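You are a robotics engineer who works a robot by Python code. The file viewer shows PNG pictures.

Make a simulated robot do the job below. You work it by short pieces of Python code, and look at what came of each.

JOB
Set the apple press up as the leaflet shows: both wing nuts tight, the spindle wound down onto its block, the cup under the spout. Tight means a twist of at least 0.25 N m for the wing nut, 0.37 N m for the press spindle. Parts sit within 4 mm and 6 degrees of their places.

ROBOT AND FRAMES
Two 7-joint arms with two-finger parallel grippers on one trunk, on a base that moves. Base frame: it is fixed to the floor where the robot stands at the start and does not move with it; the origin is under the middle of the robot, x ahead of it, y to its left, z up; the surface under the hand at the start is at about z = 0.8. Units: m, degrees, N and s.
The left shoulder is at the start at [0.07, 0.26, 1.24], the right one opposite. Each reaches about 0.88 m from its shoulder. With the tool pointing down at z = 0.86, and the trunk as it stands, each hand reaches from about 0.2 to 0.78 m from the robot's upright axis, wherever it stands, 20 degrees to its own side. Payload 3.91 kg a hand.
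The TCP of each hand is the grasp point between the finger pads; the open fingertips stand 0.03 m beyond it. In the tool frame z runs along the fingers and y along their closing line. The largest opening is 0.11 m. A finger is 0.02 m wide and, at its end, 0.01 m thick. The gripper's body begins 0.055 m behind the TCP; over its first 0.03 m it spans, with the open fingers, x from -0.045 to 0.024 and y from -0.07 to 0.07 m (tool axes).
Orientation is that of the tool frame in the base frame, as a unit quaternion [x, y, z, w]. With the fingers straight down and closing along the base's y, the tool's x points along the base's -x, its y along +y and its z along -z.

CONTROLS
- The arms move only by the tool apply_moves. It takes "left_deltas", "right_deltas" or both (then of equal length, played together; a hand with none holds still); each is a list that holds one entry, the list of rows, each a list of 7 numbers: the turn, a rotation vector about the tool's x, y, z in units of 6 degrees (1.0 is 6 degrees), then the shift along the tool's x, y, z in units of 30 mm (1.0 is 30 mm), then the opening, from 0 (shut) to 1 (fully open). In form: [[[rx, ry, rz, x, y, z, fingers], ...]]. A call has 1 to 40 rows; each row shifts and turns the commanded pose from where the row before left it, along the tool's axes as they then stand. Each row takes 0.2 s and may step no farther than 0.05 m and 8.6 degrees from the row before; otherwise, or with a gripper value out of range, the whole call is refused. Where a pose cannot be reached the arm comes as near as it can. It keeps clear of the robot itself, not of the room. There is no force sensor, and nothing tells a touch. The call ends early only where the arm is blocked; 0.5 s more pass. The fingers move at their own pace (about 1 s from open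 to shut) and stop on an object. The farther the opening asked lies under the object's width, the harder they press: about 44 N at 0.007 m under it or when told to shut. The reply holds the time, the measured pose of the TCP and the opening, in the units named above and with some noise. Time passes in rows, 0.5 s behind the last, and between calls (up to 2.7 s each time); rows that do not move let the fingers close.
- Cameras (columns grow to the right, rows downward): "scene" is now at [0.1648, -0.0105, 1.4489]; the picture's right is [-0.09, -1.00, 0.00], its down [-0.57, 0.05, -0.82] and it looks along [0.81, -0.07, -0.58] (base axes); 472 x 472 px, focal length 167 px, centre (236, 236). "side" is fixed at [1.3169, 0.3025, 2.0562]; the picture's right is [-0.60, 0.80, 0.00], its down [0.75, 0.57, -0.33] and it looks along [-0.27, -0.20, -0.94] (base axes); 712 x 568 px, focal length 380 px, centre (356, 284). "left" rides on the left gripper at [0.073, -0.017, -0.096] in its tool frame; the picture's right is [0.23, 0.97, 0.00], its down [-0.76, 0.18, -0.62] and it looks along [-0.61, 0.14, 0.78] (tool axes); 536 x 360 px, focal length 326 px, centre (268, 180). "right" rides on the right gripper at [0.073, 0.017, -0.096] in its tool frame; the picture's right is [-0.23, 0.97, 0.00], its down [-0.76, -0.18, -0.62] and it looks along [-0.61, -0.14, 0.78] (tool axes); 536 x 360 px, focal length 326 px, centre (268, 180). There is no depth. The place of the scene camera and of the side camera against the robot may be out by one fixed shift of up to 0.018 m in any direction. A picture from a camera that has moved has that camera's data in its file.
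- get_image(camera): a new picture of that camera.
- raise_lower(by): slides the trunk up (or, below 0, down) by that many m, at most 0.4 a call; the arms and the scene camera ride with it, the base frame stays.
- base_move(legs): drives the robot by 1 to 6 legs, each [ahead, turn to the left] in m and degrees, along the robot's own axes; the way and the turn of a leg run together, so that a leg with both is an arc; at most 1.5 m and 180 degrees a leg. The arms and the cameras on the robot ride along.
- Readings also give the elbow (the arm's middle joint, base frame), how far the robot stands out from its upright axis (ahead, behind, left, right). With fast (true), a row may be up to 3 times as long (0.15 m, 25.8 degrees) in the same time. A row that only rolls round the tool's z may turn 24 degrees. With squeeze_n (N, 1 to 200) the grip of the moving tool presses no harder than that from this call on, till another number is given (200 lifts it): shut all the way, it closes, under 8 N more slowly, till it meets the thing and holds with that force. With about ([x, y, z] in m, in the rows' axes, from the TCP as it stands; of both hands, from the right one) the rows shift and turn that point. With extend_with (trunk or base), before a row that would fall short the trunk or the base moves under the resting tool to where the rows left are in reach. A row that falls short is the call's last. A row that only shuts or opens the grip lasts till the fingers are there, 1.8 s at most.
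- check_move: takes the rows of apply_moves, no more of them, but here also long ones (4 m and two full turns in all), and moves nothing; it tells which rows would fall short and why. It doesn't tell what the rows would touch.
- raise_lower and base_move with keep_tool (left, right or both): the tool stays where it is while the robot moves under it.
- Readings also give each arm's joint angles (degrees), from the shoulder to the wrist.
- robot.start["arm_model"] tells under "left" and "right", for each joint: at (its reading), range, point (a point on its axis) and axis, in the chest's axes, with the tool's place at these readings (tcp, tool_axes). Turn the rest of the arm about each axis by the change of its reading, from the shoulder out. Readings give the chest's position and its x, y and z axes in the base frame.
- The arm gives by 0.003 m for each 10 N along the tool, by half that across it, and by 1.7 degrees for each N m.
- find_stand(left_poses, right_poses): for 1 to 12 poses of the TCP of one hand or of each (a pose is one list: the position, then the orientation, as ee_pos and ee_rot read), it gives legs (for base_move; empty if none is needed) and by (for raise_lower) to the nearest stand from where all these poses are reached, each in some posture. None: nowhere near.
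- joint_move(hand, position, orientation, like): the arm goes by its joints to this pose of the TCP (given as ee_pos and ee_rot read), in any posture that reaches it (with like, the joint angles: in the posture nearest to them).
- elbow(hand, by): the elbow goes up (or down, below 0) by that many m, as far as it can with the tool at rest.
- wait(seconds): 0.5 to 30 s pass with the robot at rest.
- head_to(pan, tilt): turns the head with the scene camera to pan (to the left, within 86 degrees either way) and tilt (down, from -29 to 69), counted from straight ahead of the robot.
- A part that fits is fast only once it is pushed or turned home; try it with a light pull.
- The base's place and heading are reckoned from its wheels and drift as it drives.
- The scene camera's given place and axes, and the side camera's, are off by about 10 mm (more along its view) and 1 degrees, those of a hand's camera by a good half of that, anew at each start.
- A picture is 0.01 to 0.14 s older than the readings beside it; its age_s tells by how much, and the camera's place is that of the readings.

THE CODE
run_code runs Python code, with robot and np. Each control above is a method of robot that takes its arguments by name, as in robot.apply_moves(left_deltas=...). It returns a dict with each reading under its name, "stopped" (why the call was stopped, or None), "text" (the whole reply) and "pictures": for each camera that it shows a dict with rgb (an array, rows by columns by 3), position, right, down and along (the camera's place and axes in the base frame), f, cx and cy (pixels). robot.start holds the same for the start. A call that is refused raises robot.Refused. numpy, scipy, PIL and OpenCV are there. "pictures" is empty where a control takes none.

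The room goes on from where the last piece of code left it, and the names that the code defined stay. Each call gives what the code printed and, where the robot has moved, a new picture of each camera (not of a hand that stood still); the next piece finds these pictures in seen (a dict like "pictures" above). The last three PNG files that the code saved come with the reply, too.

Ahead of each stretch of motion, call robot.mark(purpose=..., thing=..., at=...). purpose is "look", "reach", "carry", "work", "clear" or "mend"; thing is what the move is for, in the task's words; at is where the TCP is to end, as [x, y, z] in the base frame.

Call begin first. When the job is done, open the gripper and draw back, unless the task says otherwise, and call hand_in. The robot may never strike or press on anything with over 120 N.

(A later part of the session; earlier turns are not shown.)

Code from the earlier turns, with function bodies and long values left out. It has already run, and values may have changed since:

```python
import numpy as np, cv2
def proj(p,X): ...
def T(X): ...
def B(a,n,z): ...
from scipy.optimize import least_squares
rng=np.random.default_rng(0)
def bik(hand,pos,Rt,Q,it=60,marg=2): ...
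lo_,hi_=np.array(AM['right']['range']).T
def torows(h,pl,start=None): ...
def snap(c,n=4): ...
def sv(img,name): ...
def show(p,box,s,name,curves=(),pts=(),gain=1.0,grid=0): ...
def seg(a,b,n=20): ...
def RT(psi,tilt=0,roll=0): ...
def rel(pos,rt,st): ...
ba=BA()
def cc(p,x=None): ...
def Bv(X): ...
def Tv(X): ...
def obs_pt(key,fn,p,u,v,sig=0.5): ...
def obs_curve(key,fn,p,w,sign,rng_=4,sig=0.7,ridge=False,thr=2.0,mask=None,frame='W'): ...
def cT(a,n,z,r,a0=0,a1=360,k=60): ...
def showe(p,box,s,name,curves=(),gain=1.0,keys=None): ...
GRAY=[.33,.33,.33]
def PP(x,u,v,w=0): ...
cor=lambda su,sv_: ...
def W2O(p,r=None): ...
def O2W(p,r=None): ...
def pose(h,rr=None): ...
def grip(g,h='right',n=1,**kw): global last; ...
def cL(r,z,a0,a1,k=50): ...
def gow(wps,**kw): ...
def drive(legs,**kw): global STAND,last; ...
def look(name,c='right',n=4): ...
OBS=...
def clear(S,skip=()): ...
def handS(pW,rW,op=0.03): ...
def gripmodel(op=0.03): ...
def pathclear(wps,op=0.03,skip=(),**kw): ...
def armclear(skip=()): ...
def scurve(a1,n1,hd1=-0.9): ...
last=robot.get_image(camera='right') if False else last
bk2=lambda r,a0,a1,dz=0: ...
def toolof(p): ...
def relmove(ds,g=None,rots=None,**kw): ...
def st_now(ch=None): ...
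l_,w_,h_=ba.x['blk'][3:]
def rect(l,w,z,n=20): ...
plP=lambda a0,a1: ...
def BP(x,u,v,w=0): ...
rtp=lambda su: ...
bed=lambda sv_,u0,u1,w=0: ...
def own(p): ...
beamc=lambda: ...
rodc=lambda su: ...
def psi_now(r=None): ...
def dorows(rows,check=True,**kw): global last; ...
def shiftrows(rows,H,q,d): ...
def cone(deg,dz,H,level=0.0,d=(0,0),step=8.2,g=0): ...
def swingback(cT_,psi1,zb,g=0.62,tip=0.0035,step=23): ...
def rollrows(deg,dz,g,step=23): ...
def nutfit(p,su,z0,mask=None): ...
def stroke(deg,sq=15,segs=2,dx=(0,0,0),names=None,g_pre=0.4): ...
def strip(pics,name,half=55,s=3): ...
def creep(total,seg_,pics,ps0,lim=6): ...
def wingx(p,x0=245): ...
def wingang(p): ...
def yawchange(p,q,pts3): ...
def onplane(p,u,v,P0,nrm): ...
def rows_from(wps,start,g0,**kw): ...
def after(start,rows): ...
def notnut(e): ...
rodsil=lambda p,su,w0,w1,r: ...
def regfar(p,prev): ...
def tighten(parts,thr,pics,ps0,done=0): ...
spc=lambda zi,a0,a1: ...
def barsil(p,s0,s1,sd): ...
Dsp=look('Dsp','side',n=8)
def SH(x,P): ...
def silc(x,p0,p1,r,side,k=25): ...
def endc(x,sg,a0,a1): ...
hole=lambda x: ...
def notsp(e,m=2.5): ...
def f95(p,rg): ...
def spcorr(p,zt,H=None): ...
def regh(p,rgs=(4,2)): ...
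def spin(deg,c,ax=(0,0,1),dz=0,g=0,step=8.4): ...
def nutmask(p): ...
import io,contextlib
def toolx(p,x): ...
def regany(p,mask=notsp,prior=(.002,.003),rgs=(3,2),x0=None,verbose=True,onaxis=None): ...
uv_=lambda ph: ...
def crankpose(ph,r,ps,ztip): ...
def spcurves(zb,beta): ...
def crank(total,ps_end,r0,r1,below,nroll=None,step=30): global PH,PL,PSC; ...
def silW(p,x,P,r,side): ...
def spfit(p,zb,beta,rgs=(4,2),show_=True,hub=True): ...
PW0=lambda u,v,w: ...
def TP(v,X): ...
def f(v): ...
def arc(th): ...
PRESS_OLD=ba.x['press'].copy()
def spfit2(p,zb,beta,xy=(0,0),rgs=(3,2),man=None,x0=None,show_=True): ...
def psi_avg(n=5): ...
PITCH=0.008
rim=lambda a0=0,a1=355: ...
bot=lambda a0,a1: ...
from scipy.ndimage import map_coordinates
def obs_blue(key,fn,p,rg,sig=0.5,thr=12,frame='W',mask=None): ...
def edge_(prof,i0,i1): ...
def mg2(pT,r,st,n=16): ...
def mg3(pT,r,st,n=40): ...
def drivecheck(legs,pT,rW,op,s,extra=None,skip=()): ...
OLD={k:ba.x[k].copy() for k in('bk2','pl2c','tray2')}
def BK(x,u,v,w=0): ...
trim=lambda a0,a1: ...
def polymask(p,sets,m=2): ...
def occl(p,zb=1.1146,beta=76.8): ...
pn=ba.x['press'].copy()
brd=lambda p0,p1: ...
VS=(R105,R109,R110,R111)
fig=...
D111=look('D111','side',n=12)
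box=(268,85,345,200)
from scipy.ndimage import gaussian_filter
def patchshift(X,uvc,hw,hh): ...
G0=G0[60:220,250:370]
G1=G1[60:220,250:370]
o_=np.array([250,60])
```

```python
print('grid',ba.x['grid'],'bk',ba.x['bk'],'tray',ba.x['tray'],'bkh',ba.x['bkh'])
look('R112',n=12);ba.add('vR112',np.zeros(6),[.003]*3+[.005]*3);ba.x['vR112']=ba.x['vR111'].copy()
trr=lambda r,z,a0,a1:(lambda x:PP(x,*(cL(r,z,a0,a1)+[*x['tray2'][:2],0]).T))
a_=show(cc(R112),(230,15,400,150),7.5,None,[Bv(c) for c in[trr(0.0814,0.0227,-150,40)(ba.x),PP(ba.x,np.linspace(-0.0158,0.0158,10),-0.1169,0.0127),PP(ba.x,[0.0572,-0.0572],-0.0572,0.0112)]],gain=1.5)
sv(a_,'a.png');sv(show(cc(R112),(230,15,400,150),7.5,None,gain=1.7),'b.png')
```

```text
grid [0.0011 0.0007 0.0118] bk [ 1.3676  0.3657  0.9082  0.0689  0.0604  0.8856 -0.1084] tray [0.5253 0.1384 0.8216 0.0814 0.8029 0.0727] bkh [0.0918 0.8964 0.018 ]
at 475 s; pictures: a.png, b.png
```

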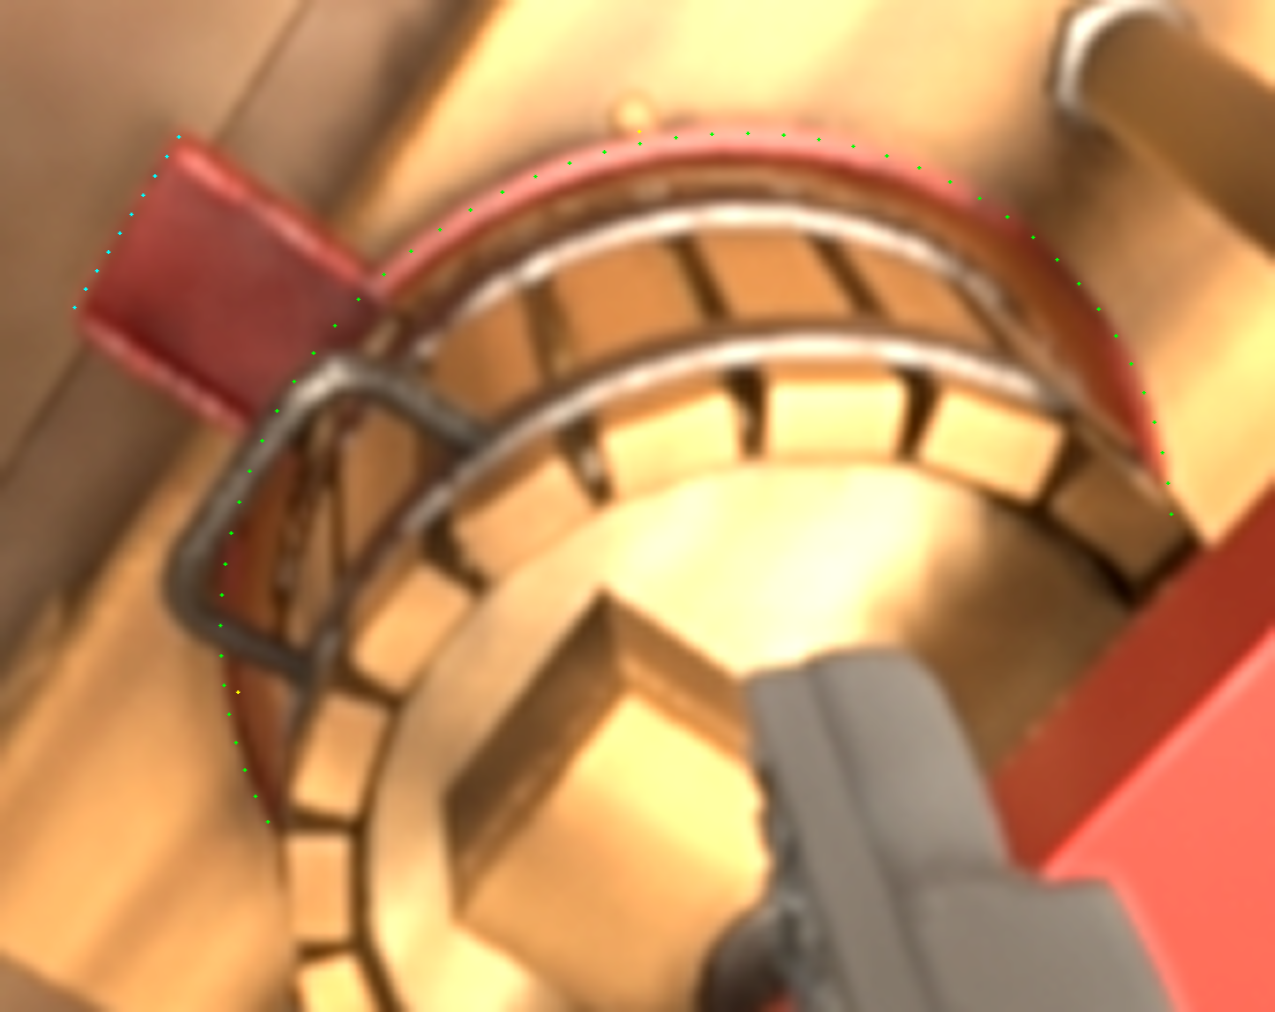

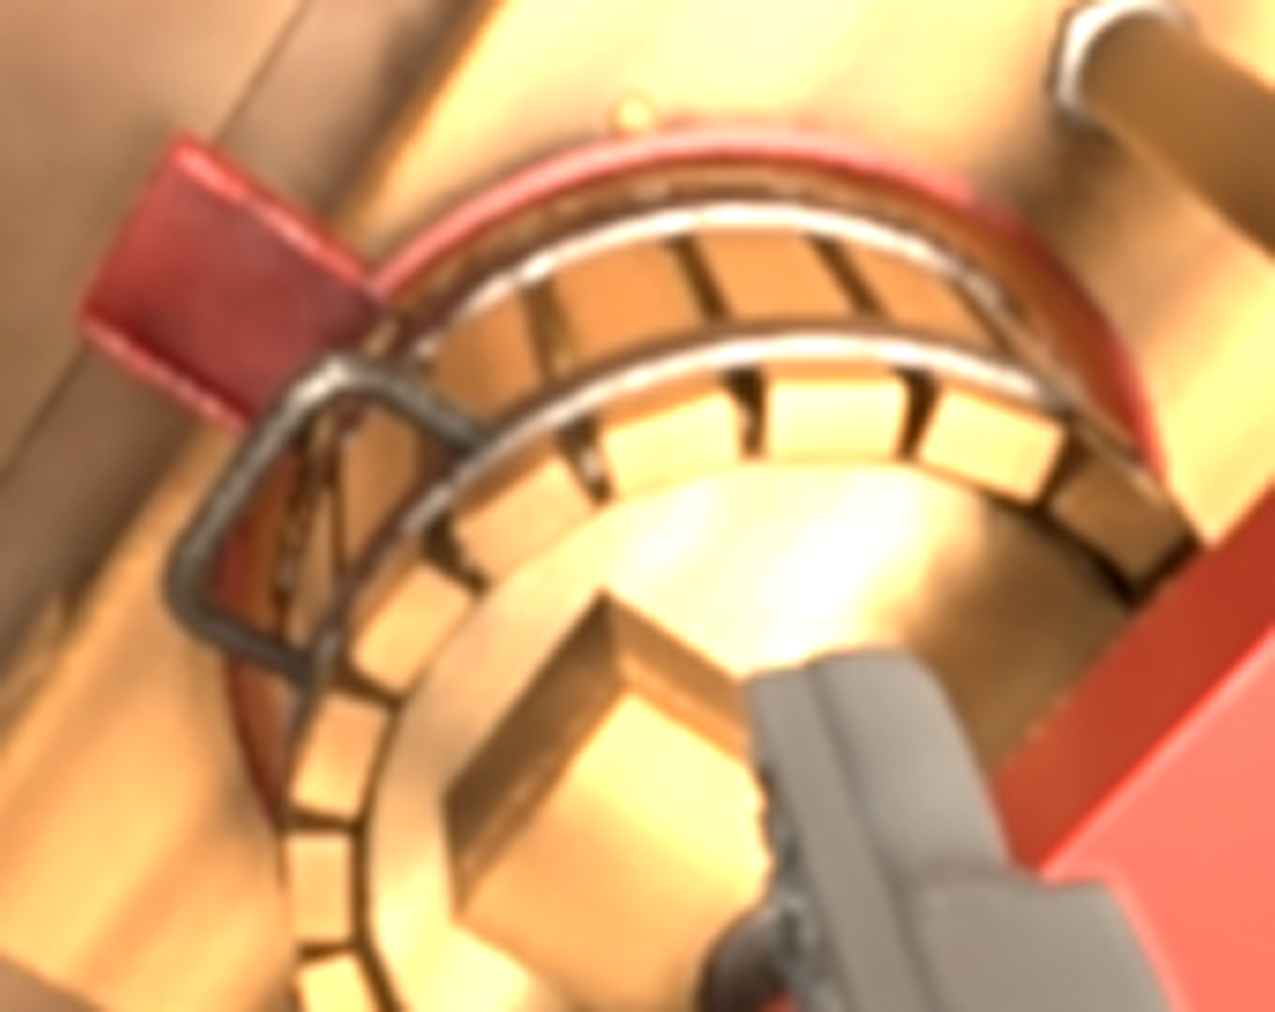

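```python
s=st_now()
def mg4(pT,r,st,q0,n=40):
    Q=np.array(q0)+rng.normal(0,1,(n,7))*[25,20,25,15,35,30,40]
    Q,ok,_=bik('right',*[np.array(v) for v in rel(B(*pT),r,st)],Q,it=50,marg=2)
    if not ok.any(): return -1,None
    Q=Q[ok];m=np.minimum(Q-lo_,hi_-Q).min(1);return int(m.max()),Q[m.argmax()].round().astype(int).tolist()
CP=PP(ba.x,0,0,0)
def pushpose(ps,t,rtip,zc,phi=45):
    r=RT(ps,t);tip=np.r_[CP[:2],zc]+rtip*uv_(phi);return T(B(*tip)-r.apply([0.008,0,0.03])),r
for ps,t in((45,30),(45,38),(45,45),(55,40)):
    pT,r=pushpose(ps,t,0.069,0.922);print(ps,t,pT,mg4(pT,r,s,[15,85,-55,95,-40,-30,40]),clear(handS(B(*pT),r,0.025))[:6])
print(mg4((0.245,0.245,1.134),RT(99),s,[15,125,-45,110,-55,25,0]),mg4((0.245,0.245,1.134),RT(175),s,[15,125,-45,110,-55,25,-70]))
print(len(OBS['basket']),gripmodel(0.025).round(3)[-14:])
```

```text
45 30 [0.3092 0.1804 0.944 ] (8, [74, 63, -120, 90, -75, -15, 77]) [(0.009, 'basket'), (0.02, 'spindle'), (0.023, 'beam'), (0.026, 'rods'), (0.035, 'nutA'), (0.045, 'block')]
45 38 [0.3112 0.1784 0.9407] (10, [79, 53, -135, 86, -74, -9, 84]) [(0.016, 'basket'), (0.034, 'rods'), (0.036, 'spindle'), (0.038, 'beam'), (0.045, 'spout'), (0.047, 'nutA')]
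45 45 [0.3127 0.1769 0.9376] (7, [77, 46, -139, 81, -77, -6, 86]) [(0.017, 'basket'), (0.042, 'rods'), (0.044, 'spout'), (0.048, 'board'), (0.051, 'beam'), (0.054, 'nutA')]
55 40 [0.3082 0.1751 0.9398] (7, [78, 53, -134, 91, -76, -18, 82]) [(0.015, 'basket'), (0.037, 'spindle'), (0.043, 'beam'), (0.043, 'spout'), (0.048, 'rods'), (0.049, 'block')]
(33, [17, 114, -53, 109, -51, 11, 0]) (32, [16, 114, -52, 109, -50, 11, -76])
300 [[-0.04   0.05  -0.06   0.006]
 [-0.04   0.05  -0.08   0.006]
 [-0.04   0.05  -0.1    0.006]
 [-0.01   0.05  -0.06   0.006]
 [-0.01   0.05  -0.08   0.006]
 [-0.01   0.05  -0.1    0.006]
 [ 0.019  0.05  -0.06   0.006]
 [ 0.019  0.05  -0.08   0.006]
 [ 0.019  0.05  -0.1    0.006]
 [-0.01   0.    -0.09   0.036]
 [ 0.     0.    -0.13   0.04 ]
 [ 0.083  0.021 -0.112  0.028]
 [ 0.045  0.01  -0.125  0.02 ]
 [ 0.     0.    -0.19   0.06 ]]
at 475 s; pictures: none, as the robot has not moved
```

```python
print(OBS['basket'][:,2].min(),np.unique(np.linalg.norm(OBS['basket'][:,:2]-OBS['basket'][:,:2].mean(0),axis=1).round(3)))
cb=PP(ba.x,0.0028,-0.0027,0)
hd_=np.vstack([seg(np.array(p0),np.array(p1),8) for sg in(1,-1) for p0,p1 in(((-0.02,sg*0.07,0),(-0.02,sg*0.094,0)),((0.02,sg*0.07,0),(0.02,sg*0.094,0)),((-0.02,sg*0.094,0),(0.02,sg*0.094,0)))])+[cb[0],cb[1],0.977]
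OBS['handle']=hd_;OBS['basket']=np.vstack([cT(cb[0],cb[1],z,0.071,k=60) for z in(0.96,0.975,0.988)]);OBS['trayrim']=cT(CP[0],CP[1],0.891,0.081,k=60)
for phi in(50,60):
  for ps,t in((60,22),(70,25),(80,25),(80,35),(90,30),(90,40),(100,40),(240,-22),(255,-28)):
    pT,r=pushpose(ps,t,0.076,0.918,phi);print(phi,ps,t,mg4(pT,r,s,[15,85,-55,95,-40,-30,40 if ps<200 else -140]),clear(handS(B(*pT),r,0.005))[:3])
```

```text
0.9 [0.059 0.06  0.061 0.068 0.069 0.07  0.071 0.072 0.09  0.091 0.092 0.093 0.094]
50 60 22 (16, [73, 70, -118, 100, -67, -24, 63]) [(0.009, 'beam'), (0.013, 'basket'), (0.017, 'spindle')]
50 70 25 (9, [59, 71, -99, 102, -75, -33, 56]) [(0.013, 'basket'), (0.013, 'beam'), (0.013, 'handle')]
50 80 25 (14, [63, 72, -107, 106, -69, -37, 47]) [(0.006, 'handle'), (0.009, 'beam'), (0.011, 'basket')]
50 80 35 (9, [73, 61, -127, 105, -74, -40, 65]) [(0.011, 'handle'), (0.017, 'basket'), (0.022, 'trayrim')]
50 90 30 (13, [58, 71, -105, 109, -71, -47, 44]) [(0.0, 'handle'), (0.011, 'basket'), (0.018, 'spindle')]
50 90 40 (18, [-18, 51, -21, 111, 40, -96, -95]) [(0.008, 'handle'), (0.017, 'basket'), (0.021, 'trayrim')]
50 100 40 (27, [-27, 43, 6, 114, -20, -87, -64]) [(0.002, 'handle'), (0.014, 'basket'), (0.021, 'trayrim')]
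50 240 -22 (17, [82, 71, -130, 101, -63, -22, -118]) [(-0.002, 'basket'), (0.008, 'beam'), (0.012, 'handle')]
50 255 -28 (17, [78, 69, -128, 105, -67, -33, -124]) [(-0.002, 'basket'), (0.008, 'handle'), (0.021, 'block')]
60 60 22 (15, [71, 71, -115, 103, -69, -26, 65]) [(0.008, 'handle'), (0.015, 'basket'), (0.016, 'spindle')]
60 70 25 (12, [67, 70, -112, 105, -71, -33, 60]) [(0.004, 'handle'), (0.016, 'basket'), (0.016, 'spindle')]
60 80 25 (7, [43, 73, -83, 108, -76, -41, 47]) [(-0.002, 'handle'), (0.013, 'basket'), (0.016, 'beam')]
60 80 35 (7, [72, 61, -126, 108, -76, -41, 68]) [(0.008, 'handle'), (0.02, 'basket'), (0.021, 'trayrim')]
60 90 30 (10, [53, 72, -99, 111, -74, -49, 46]) [(-0.002, 'handle'), (0.014, 'basket'), (0.018, 'spindle')]
60 90 40 (18, [-23, 35, 12, 113, -32, -96, -57]) [(0.01, 'handle'), (0.02, 'trayrim'), (0.021, 'basket')]
60 100 40 (27, [-30, 46, 0, 116, -7, -88, -69]) [(0.007, 'handle'), (0.018, 'basket'), (0.021, 'trayrim')]
60 240 -22 (12, [64, 74, -106, 103, -71, -27, -119]) [(-0.0, 'basket'), (0.003, 'handle'), (0.014, 'beam')]
60 255 -28 (9, [83, 67, -137, 108, -64, -33, -120]) [(-0.002, 'handle'), (0.001, 'basket'), (0.028, 'block')]
at 475 s; pictures: none, as the robot has not moved
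```

```python
for a_,n_ in((0.2,-0.42),(0.3,-0.42),(0.3,-0.47),(0.4,-0.42),(0.4,-0.47)):
    st=(a_,n_,0.2,1.408);o=[]
    for ps,t,phi in((45,38,45),(50,40,48)):
        pT,r=pushpose(ps,t,0.076,0.92,phi);o.append(mg4(pT,r,st,[-10,75,-70,95,-30,-30,10]))
    print(a_,n_,o,[mg4((0.245,0.245,1.134),RT(ps),st,[0,115,-55,110,-40,15,100-ps])[0] for ps in(55,100,185)])
print(clear(handS(B(*pT),r,0.02))[:5])
```

```text
0.2 -0.42 [(7, [57, 75, -118, 111, -76, -33, 92]), (7, [-40, 32, 17, 116, 15, -108, -67])] [20, 19, 20]
0.3 -0.42 [(16, [22, 83, -94, 117, -67, -45, 87]), (18, [-47, 12, 42, 120, -23, -96, -56])] [29, 30, 29]
0.3 -0.47 [(28, [44, 87, -119, 110, -55, -39, 73]), (25, [19, 86, -94, 111, -59, -46, 73])] [30, 31, 29]
0.4 -0.42 [(27, [-38, 85, -54, 117, -40, -53, 71]), (26, [-38, 83, -53, 118, -45, -60, 70])] [12, 11, 11]
0.4 -0.47 [(33, [-32, 89, -64, 110, -29, -45, 63]), (32, [-32, 88, -64, 111, -30, -51, 60])] [14, 14, 14]
[(0.023, 'trayrim'), (0.027, 'basket'), (0.034, 'handle'), (0.043, 'spout'), (0.046, 'spindle')]
at 475 s; pictures: none, as the robot has not moved
```

```python
robot.mark(purpose='mend',thing='basket',at=[float(v) for v in W2O(B(0.245,0.245,1.134),RT(99))[0]])
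legs=scurve(0.33,-0.445,hd1=0.0);print(legs)
drive(legs,keep_tool='right');print(last['text'][:200]);armclear();print(last['right_joint angles'],T(O2W(*pose('right'))[0]),psi_now(),last['chest position'])
look('R113');showe(R113,(0,0,536,290),2.5,'a.png',[beamc(),PP(ba.x,*rect(0.1339,0.084,0,40).T)],gain=1.2);
```

```text
[[0.1642, 10.4], [0.1642, -10.53]]
stand 15 at [ 0.3376 -0.447 ] heading -0.2 stopped None t 482.4
time: 482.4
left_ee_pos: [0.2326, 0.6753, 1.3182]
left_ee_rot: [-0.023, 0.975, 0.064, 0.211]
left_opening: 0.1099
left_joint angles: [-33.5, 129.9, 37.3, 119.1, -46.6, 13.5, 108.1]
left_elbow: [-0.101
elbow [0.2601 0.0456 1.674 ] wrist [0.2684 0.1435 1.3798] arm [(0.217, 'spindle'), (0.264, 'nutA')] hand [(0.064, 'spindle'), (0.099, 'nutA'), (0.112, 'beam')]
[26.2, 146.8, -115.2, 129.1, -10.0, 13.4, -160.8] [0.2758 0.1367 1.1897] 227.6459299469972 [0.1621, 0.0671, 1.4095]
at 482 s; pictures: scene, left, side, a.png
```

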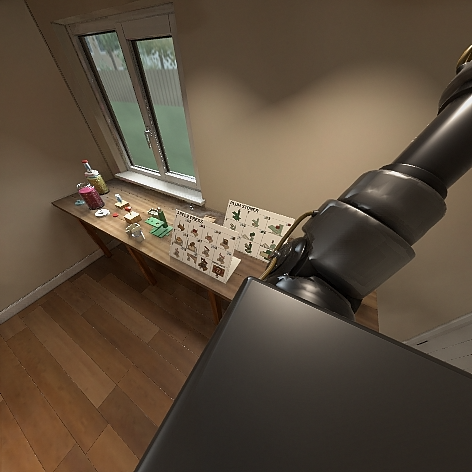

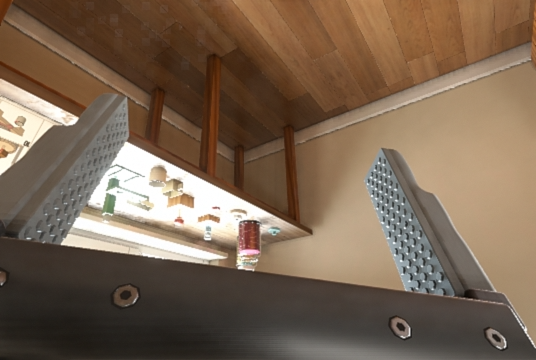

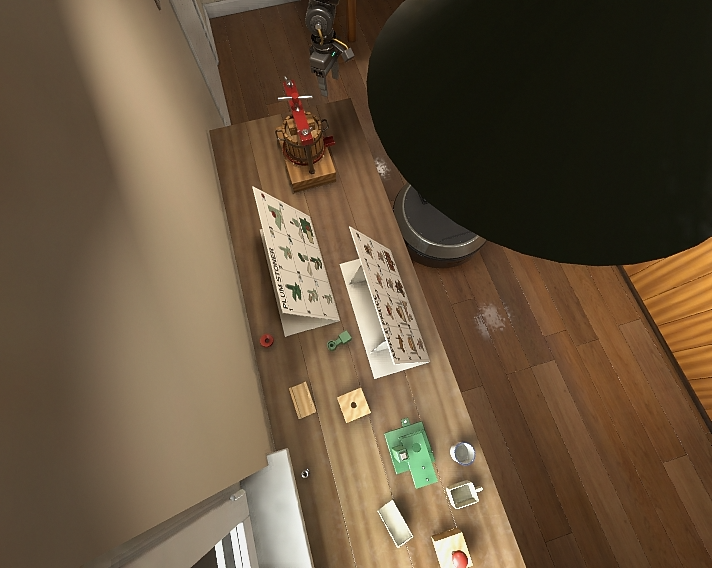

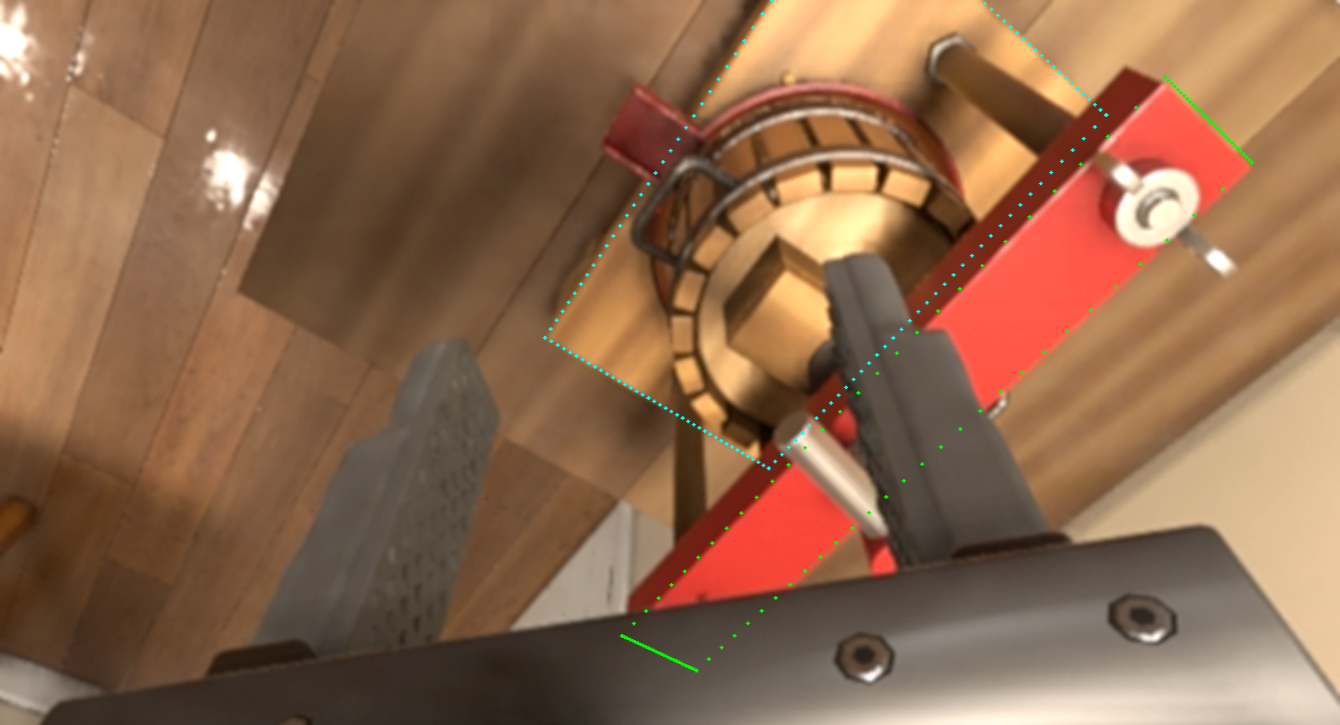

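```python
def regframe(p,keys,rgs=(4,2),pts=(),verbose=True,prior=(.002,.003)):
    for i,(fn,u,v) in enumerate(pts): obs_pt(f'c{i}',fn,p,u,v,0.7)
    if pts: ba.solve(keys,own(p),verbose=False)
    for rg in rgs:
        cam=Tv(cc(p)['position']);c0=BP(ba.x,0,0);ev=BP(ba.x,0,1.)-c0;cv_=(cam-c0)@ev;nm=nutmask(p)
        with contextlib.redirect_stdout(io.StringIO()):
          for s_ in(-1,1):
            w=-0.0235 if cv_*s_>0.019 else 0
            for j,(u0,u1) in enumerate(((-0.128,-0.03),(0.03,0.128))): obs_curve(f'be{s_}{j}',bed(s_,u0,u1,w),p,[1,-2,0],0,rg,mask=nm,thr=1.5)
            obs_curve(f'bn{s_}',lambda x,s_=s_:BP(x,s_*x['bm2'][3],np.linspace(-0.018,0.018,24)),p,[1,-2,0],0,rg,thr=1.5)
        ba.solve(keys,own(p),verbose=verbose and rg==rgs[-1])
    ba.p(*keys);print('tool',T(toolof(p)[0]),'reading',T(O2W(*pose('right'))[0]))
regframe(R113,['st15','vR113'],pts=[(cor(-1,-1),549/2.5,337/2.5),(lambda x:PP(x,0.1083,0,0.002),950/2.5,58/2.5)])
HUBT=np.r_[BP(ba.x,0,0)[:2]+[0.0003,-0.001],1.1257]
wp=[((0.26,0.19,1.19),RT(170),0.55),((HUBT[0],HUBT[1],1.175),RT(99),0.5)];print(pathclear(wp))
gow(wp,w=8);armclear();look('R114');cS,be=spfit2(R114,1.1144,76.8,xy=(0.0003,-0.001))
```

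```text
rms {'c0@R113': 1.3, 'c1@R113': 0.7, 'be-10@R113': 0.4, 'be-11@R113': 0.6, 'be10@R113': 0.3, 'be11@R113': 0.3, 'bn1@R113': 0.2}
st15 [-0.013  -0.0023  0.0553] +- [0.0013 0.0006 0.0018]
vR113 [-0.      0.0002 -0.0003 -0.0008 -0.0001 -0.0001] +- [0.0004 0.0004 0.0004 0.0009 0.001  0.001 ]
tool [0.2771 0.1349 1.1891] reading [0.2769 0.1349 1.1897]
[(0.025, 'spindle'), (0.074, 'nutA'), (0.074, 'nutB'), (0.078, 'beam')]
right 18 rows; err mm [0.8 0.9 0.9] deg [ 0.26 -0.01  0.24]
t 486.5 stopped None base [0.1618, 0.0695, 50.2] chest 1.4109
  left T [ 0.8826 -0.7489  1.3178] [-0.023, 0.975, 0.063, 0.211] open 0.1099 q [-33.6, 129.9, 37.3, 119.1, -46.5, 13.4, 108.1]
  right T [0.2205 0.2398 1.176 ] [0.965, -0.261, 0.0, -0.002] open 0.0558 q [28.4, 137.5, -116.6, 106.9, -9.9, 24.1, -32.9]
elbow [0.2714 0.0896 1.6332] wrist [0.2472 0.245  1.3659] arm [(0.194, 'spindle'), (0.243, 'nutA')] hand [(0.026, 'spindle'), (0.073, 'nutA'), (0.076, 'nutB')]
R114 hole in tool [-0.0003  0.0009  0.1081] tool [0.2464 0.2457 1.1745] tilt [-0.2  0.2]
rms {'be-10@R114': 0.6, 'be-11@R114': 0.3, 'bn-1@R114': 0.4, 'be10@R114': 0.8, 'be11@R114': 1.1, 'bn1@R114': 0.2, 'ht@R114': 0.6, 'br11@R114': 0.3, 'br1-1@R114': 0.7, 'br-11@R114': 0.6, 'br-1-1@R114': 0.6}
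sR114 [ 1.1177  1.3387 -0.0003  0.002 ] +- [0.0009 0.002  0.0003 0.0005]
vR114 [ 0.001  -0.0015 -0.0019  0.0014 -0.0005  0.0023] +- [0.0008 0.0006 0.0003 0.0027 0.0024 0.0012]
hub top 1.1290359583538998 bar 76.69937932020375 tool [0.2463 0.2457 1.1744] reading [0.2471 0.2441 1.1759] bar centre in tool [0.0014 0.0013 0.0567] psi 99.11661593695578
at 487 s; pictures: scene, right, side, a.png
```

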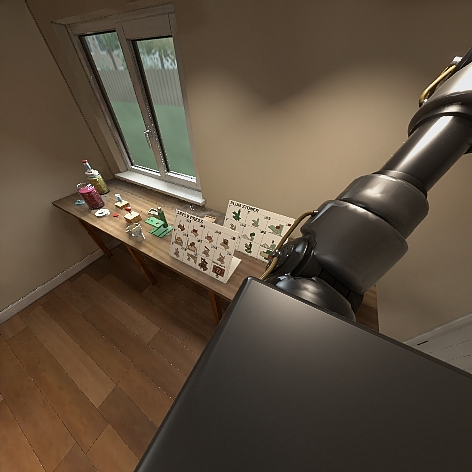

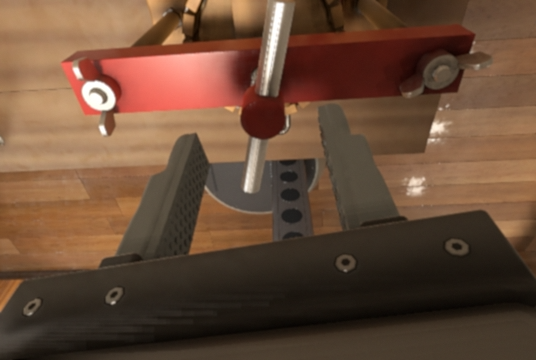

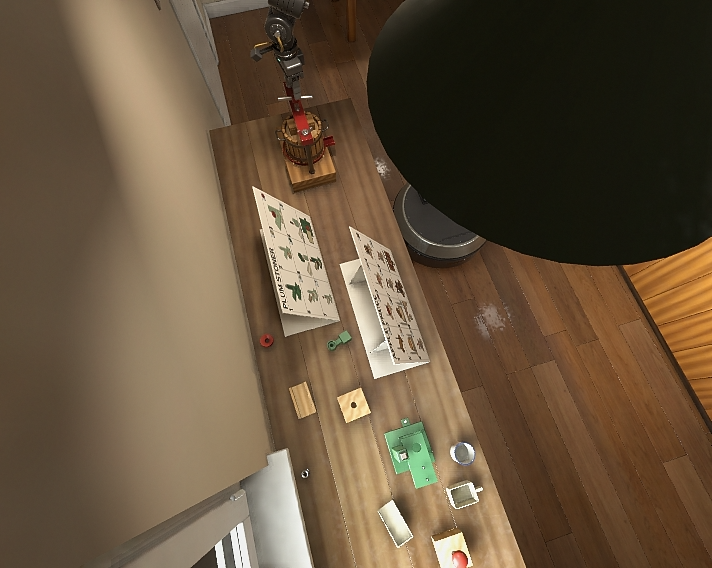

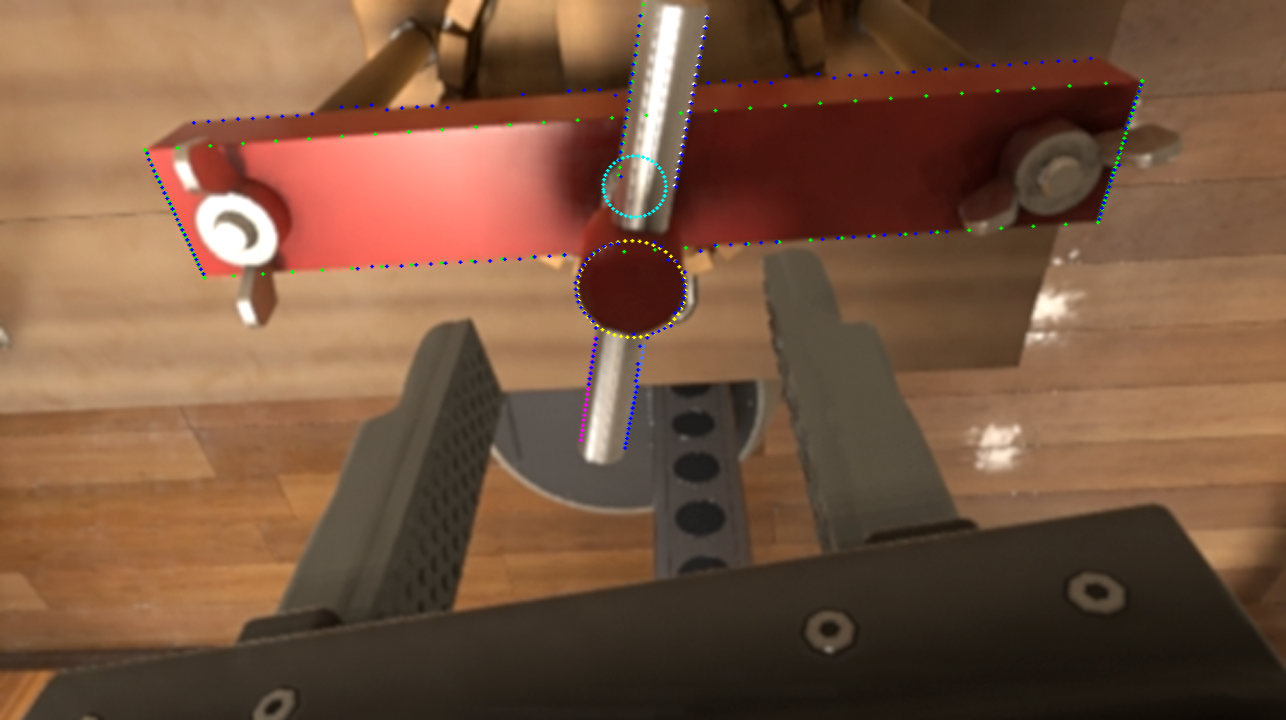

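```python
def hubcorr(p,ztop,ps=None):
    tl=toolof(p);r1=RT(ps if ps is not None else psi_now(tl[1]));c=BP(ba.x,0,0).copy();c[2]=ztop+0.0075
    return T(B(*c)+r1.apply([0,0.0003,0]))-T(tl[0]),r1*tl[1].inv()
dT,q=hubcorr(R114,1.125,99);print(dT,q.as_rotvec(degrees=True))
relmove([dT*[1,1,0.4],dT],rots=[q,q],g=0.42,v=0.02,rnd=0.008)
look('R115');cS,be=spfit2(R115,1.1137,76.8,x0=ba.x['vR114']);print(hubcorr(R115,1.125))
```

```text
[-0.001  -0.0006 -0.0419] [-0.2103 -0.1564 -0.1169]
right 4 rows; err mm [0.3 0.5 0.7] deg [0.14 0.07 0.1 ]
t 487.8 stopped None base [0.1618, 0.0695, 50.2] chest 1.4109
  left T [ 0.8826 -0.7489  1.3178] [-0.023, 0.975, 0.063, 0.211] open 0.1099 q [-33.6, 129.9, 37.3, 119.1, -46.5, 13.5, 108.1]
  right T [0.2212 0.2386 1.1341] [0.965, -0.261, 0.0, -0.002] open 0.0465 q [32.6, 133.0, -120.6, 105.7, -9.0, 19.7, -32.9]
R115 hole in tool [-0.0004  0.0014  0.0676] tool [0.2469 0.2456 1.1339] tilt [-0.15  0.25]
rms {'be-10@R115': 0.2, 'be-11@R115': 0.4, 'bn-1@R115': 0.2, 'be10@R115': 0.5, 'be11@R115': 0.8, 'bn1@R115': 1.3, 'ht@R115': 0.9, 'br11@R115': 1.5, 'br1-1@R115': 1.3, 'br-11@R115': 0.3}
sR115 [ 1.1114  1.3461  0.0002 -0.0012] +- [0.0008 0.002  0.0004 0.0006]
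vR115 [ 0.0005 -0.0018 -0.0033  0.0007  0.0005  0.0013] +- [0.0007 0.0005 0.0002 0.0027 0.0024 0.001 ]
hub top 1.1226855227814598 bar 77.12667276585643 tool [0.2468 0.2456 1.134 ] reading [0.2467 0.2435 1.1347] bar centre in tool [-0.0017  0.0008  0.0226] psi 99.1750225963001
(array([-0.0015, -0.0005, -0.0015]), Rotation.from_matrix(array([[ 1.    ,  0.    , -0.0024],
                            [-0.    ,  1.    ,  0.0045],
                            [ 0.0024, -0.0045,  1.    ]])))
at 488 s; pictures: scene, right, side, a.png
```

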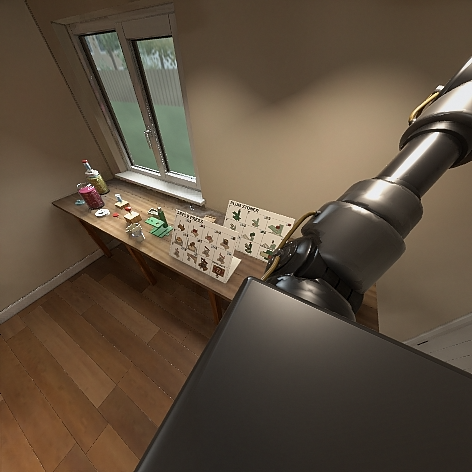

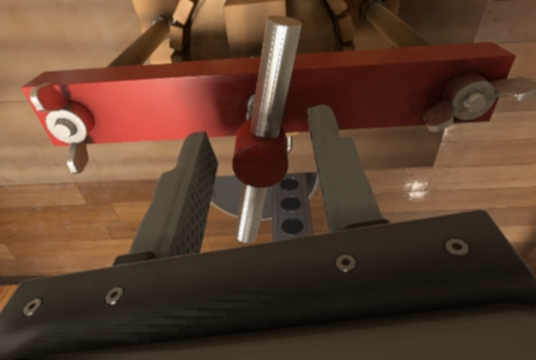

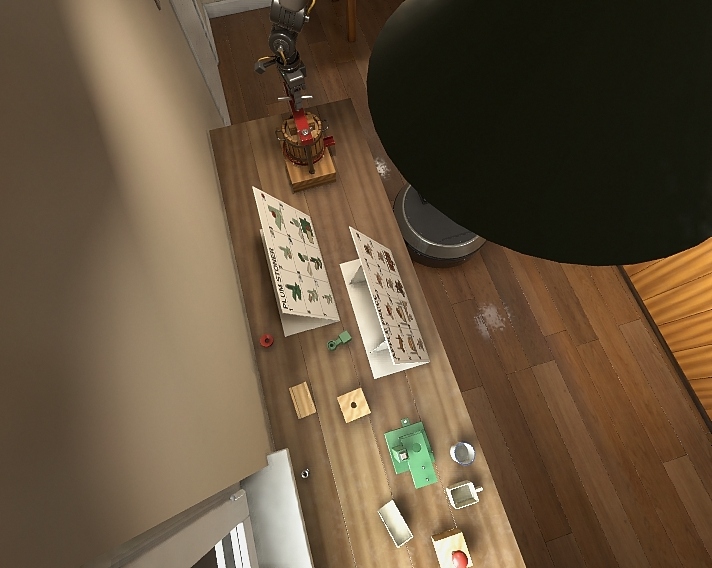

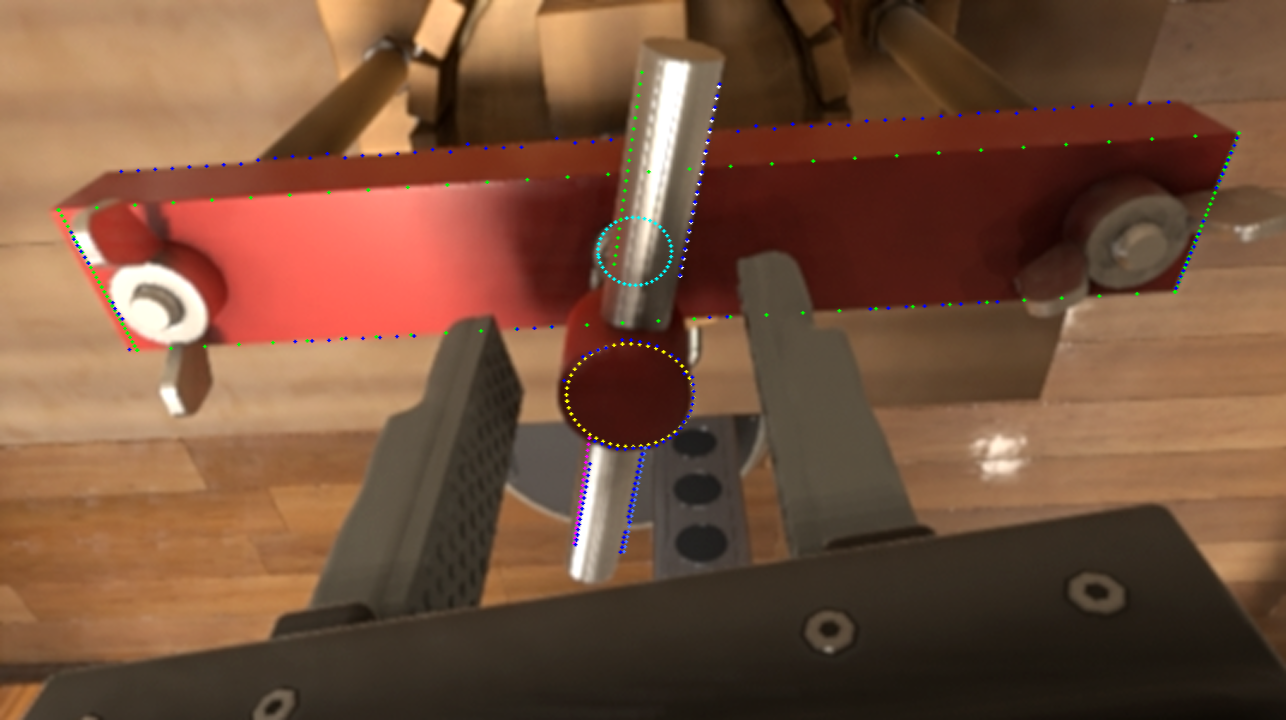

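```python
robot.mark(purpose='mend',thing='press spindle',at=[float(v) for v in pose('right')[0]])
dorows([[0,0,0,0,0.0006/0.03,0,0.36]]);grip(0,squeeze_n=200);ps0=psi_now();O0=last['right_opening'];pa=snap('right',2)
dorows(rollrows(-12,PITCH*12/360,0));print('lag',round(ps0+12-psi_now(),2));pb=snap('right',2)
if ps0+12-psi_now()<1.5 and last['right_opening']<O0+0.001:
    dorows(rollrows(-68,PITCH*68/360,0));print('lag',round(ps0+80-psi_now(),2))
look('R116');sv(np.hstack([show(p_,(110,0,420,250),1.5,None,gain=1.2) for p_ in(pa,pb,R116)]),'b.png')
```

```text
1 rows T [0.2465 0.2432 1.1345] psi 98.81 open 0.0396 q [32.5, 133.0, -120.5, 105.9, -9.2, 19.3, -32.5] t 488.3
opening 0.0229 stopped None T [0.2463 0.2429 1.1343]
1 rows T [0.2466 0.2432 1.1345] psi 109.6 open 0.0235 q [31.1, 132.5, -121.2, 106.0, -6.9, 19.4, -42.7] t 489.5
lag 1.15
4 rows T [0.2463 0.2434 1.1359] psi 178.76 open 0.0233 q [20.9, 128.4, -124.2, 105.9, 7.3, 19.8, -107.0] t 490.7
lag -0.02
at 491 s; pictures: scene, right, side, b.png
```

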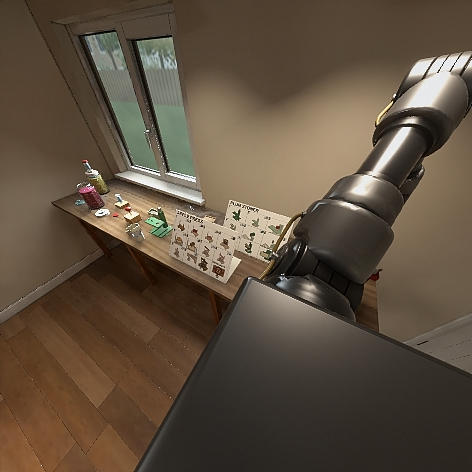

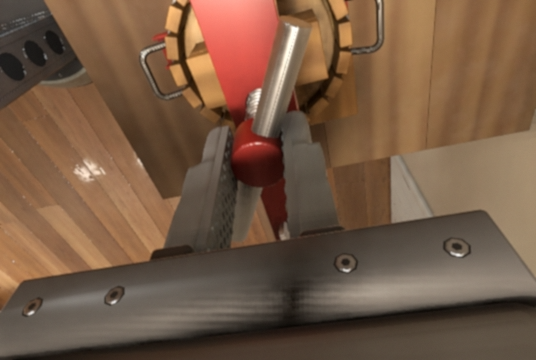

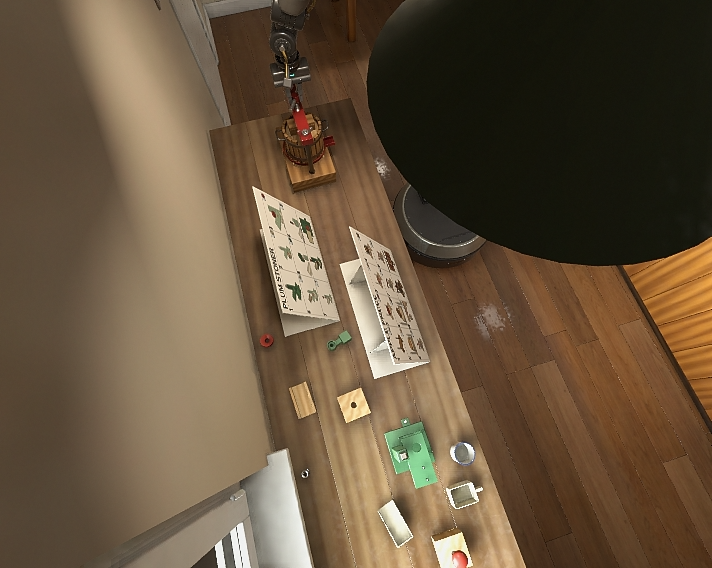

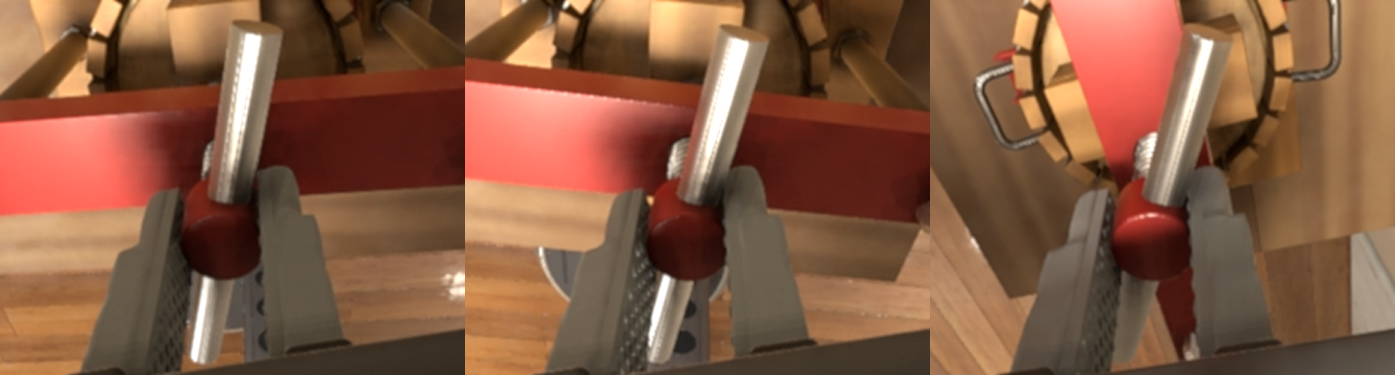

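```python
robot.mark(purpose='mend',thing='basket',at=[float(v) for v in W2O(B(0.315,0.175,0.94),RT(47,38))[0]])
p,r=O2W(*pose('right'));p=T(p)
rows=torows('right',[(*W2O(B(*(p+dd)),RT(ps)),g) for dd,ps,g in(((0,0,0),psi_now(),0.5),((0,0,0),psi_now(),0.5),((0,0,0.012),psi_now(),0.5),((0,0,0.034),psi_now(),0.5),((0.002,-0.004,0.048),psi_now()-3,0.5))])
dorows(rows);look('R117',n=8)
regany(R117,mask=occl(R117,1.1155,150) if 0 else (lambda e:np.ones(len(e),bool)),rgs=(4,2))
def bkc(): return [beamc(),bk2(0.0689,0,355)(ba.x),bk2(0.0604,0,355)(ba.x),BK(ba.x,*rect(w_,l_,-0.002,20).T),PP(ba.x,*rect(0.1339,0.084,0,40).T)]
showe(R117,(100,0,420,220),4,'a.png',bkc(),gain=1.2);
```

```text
5 rows T [0.2485 0.2395 1.1847] psi 175.77 open 0.055 q [16.6, 134.8, -120.5, 108.5, 6.4, 24.0, -104.3] t 492.2
rms {'be-10@R117': 1.0, 'be-11@R117': 0.6, 'bn-1@R117': 0.8, 'be10@R117': 0.4, 'be11@R117': 2.0}
vR117 [-0.     -0.0008 -0.0047  0.0017  0.0003  0.0022] +- [0.0007 0.0009 0.0013 0.0026 0.0024 0.0022]
R117 hole in tool [-0.0046  0.0032  0.1213] tool [0.2507 0.2419 1.1876] tilt [ 0.03 -0.22]
at 492 s; pictures: scene, right, side, a.png
```

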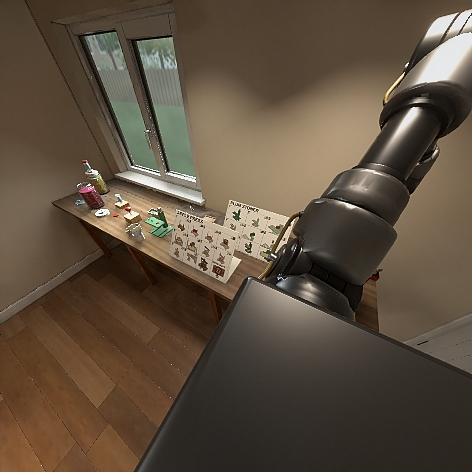

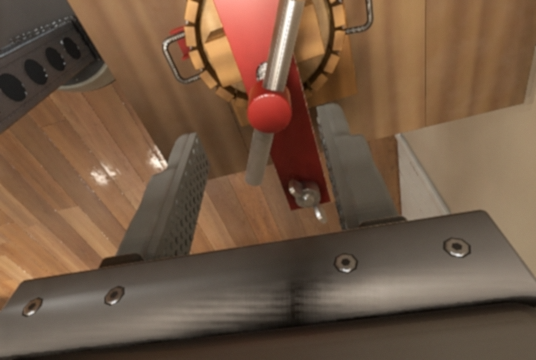

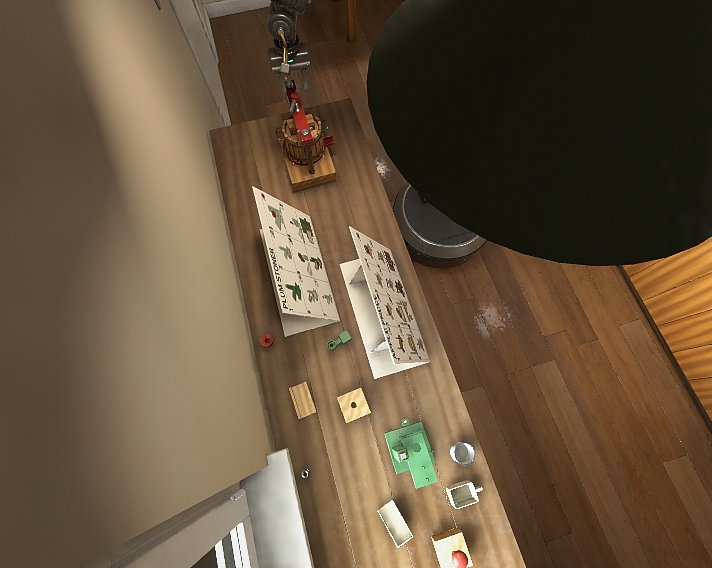

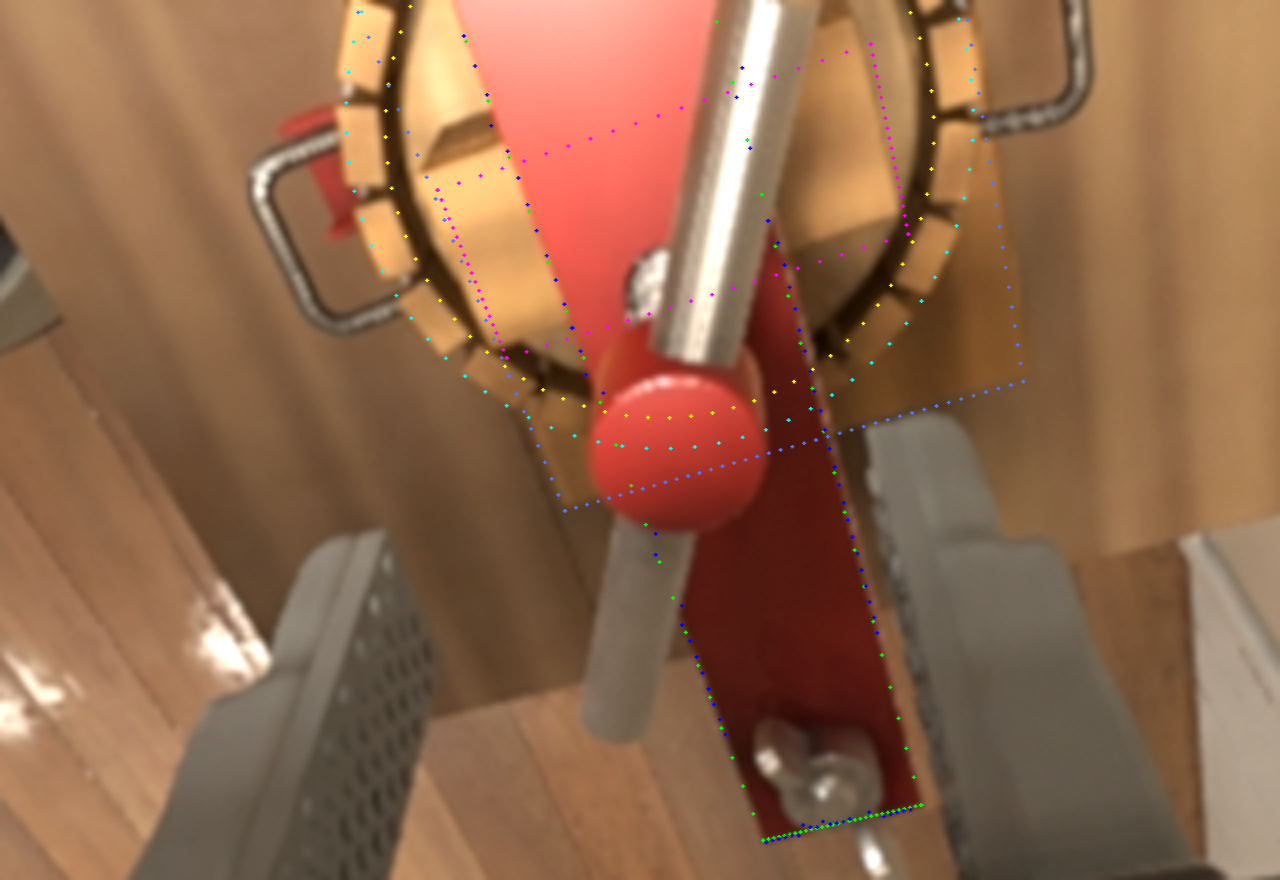

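```python
ba.add('bkz',[0,0,0,0.1458],[.006,.006,.1,.0007])
bkc_=lambda su,sv_,w=0:(lambda x:BK(x,su*w_,sv_*l_,w))
for nm,f,u,v in(('k1',bkc_(1,-1),205.5,42.5),('k2',bkc_(1,1),312.5,4.5),('k3',bkc_(-1,1),324.25,54.25)): obs_pt(nm,f,R117,u,v,0.7)
for nm,f,u,v in(('k1',bkc_(1,-1),314,107.3),('k2',bkc_(-1,-1),292,137.7),('k3',bkc_(1,-1,-h_),310.7,93.4),('k4',bkc_(-1,-1,-h_),288.9,121.9)): obs_pt(nm,f,R111,u,v,0.7)
obs_pt('c1',cor(-1,1),R117,100+1025/4,381/4,0.7);obs_pt('c2',cor(-1,-1),R117,100+565/4,511/4,0.7)
def addstack(p,zb,beta,rg=2):
    mk=occl(p,zb,beta)
    with contextlib.redirect_stdout(io.StringIO()):
        obs_curve('bko',bk2(0.0689,0,355),p,[1,0.5,0],0,rg,mask=mk,thr=4);obs_curve('bki',bk2(0.0604,0,355),p,[1,0.5,0],0,1.5,mask=mk,thr=5)
addstack(R117,1.1155,150);addstack(R115,1.1137,77)
VS=(R105,R109,R111,R115,R117)
ks=lambda:[k for p in VS for k in own(p) if not k.startswith(('ht','br','man'))]
ba.solve(['bk2','bkz']+['v'+p['name'] for p in VS],ks(),verbose=False);ba.p('bk2','bkz')
ba.x['pl2c'][:2]=ba.x['bkz'][:2]
for p,zb,be in((R117,1.1155,150),(R105,1.1137,77),(R115,1.1137,77),(R109,1.1137,77)):
    mk=occl(p,zb,be);bm_=polymask(p,[np.vstack([BK(ba.x,*rect(w_,l_,w,4).T) for w in(0,-h_)])]);obs_curve('ple',plP(0,355),p,[1,0.5,0],0,1.5,mask=lambda e:mk(e)&bm_(e),thr=3)
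ba.solve(['pl2c'],[k for k in ks() if k.startswith('ple')]);ba.p('pl2c')
a_=showe(R117,(150,0,380,130),4,None,[bk2(0.0689,0,355)(ba.x),plP(0,355)(ba.x),BK(ba.x,*rect(w_,l_,0,20).T)],gain=1.2,keys=('ple',));b_=showe(R115,(150,0,380,130),4,None,[bk2(0.0689,0,355)(ba.x),plP(0,355)(ba.x),BK(ba.x,*rect(w_,l_,0,20).T)],gain=1.5,keys=('ple',))
sv(np.vstack([a_,b_]),'a.png')
```

```text
bk2 [ 0.003  -0.0026  0.12    0.    ] +- [0.0001 0.0001 0.0003 0.0001]
bkz [ 0.0034 -0.0017 -0.0207  0.146 ] +- [0.0004 0.0003 0.0062 0.0006]
rms {'ple@R105': 0.9, 'ple@R109': 3.2, 'ple@R115': 1.2, 'ple@R117': 0.5}
pl2c [ 0.0035 -0.0022  0.1106] +- [0.0002 0.0002 0.0006]
at 492 s; pictures: a.png
```

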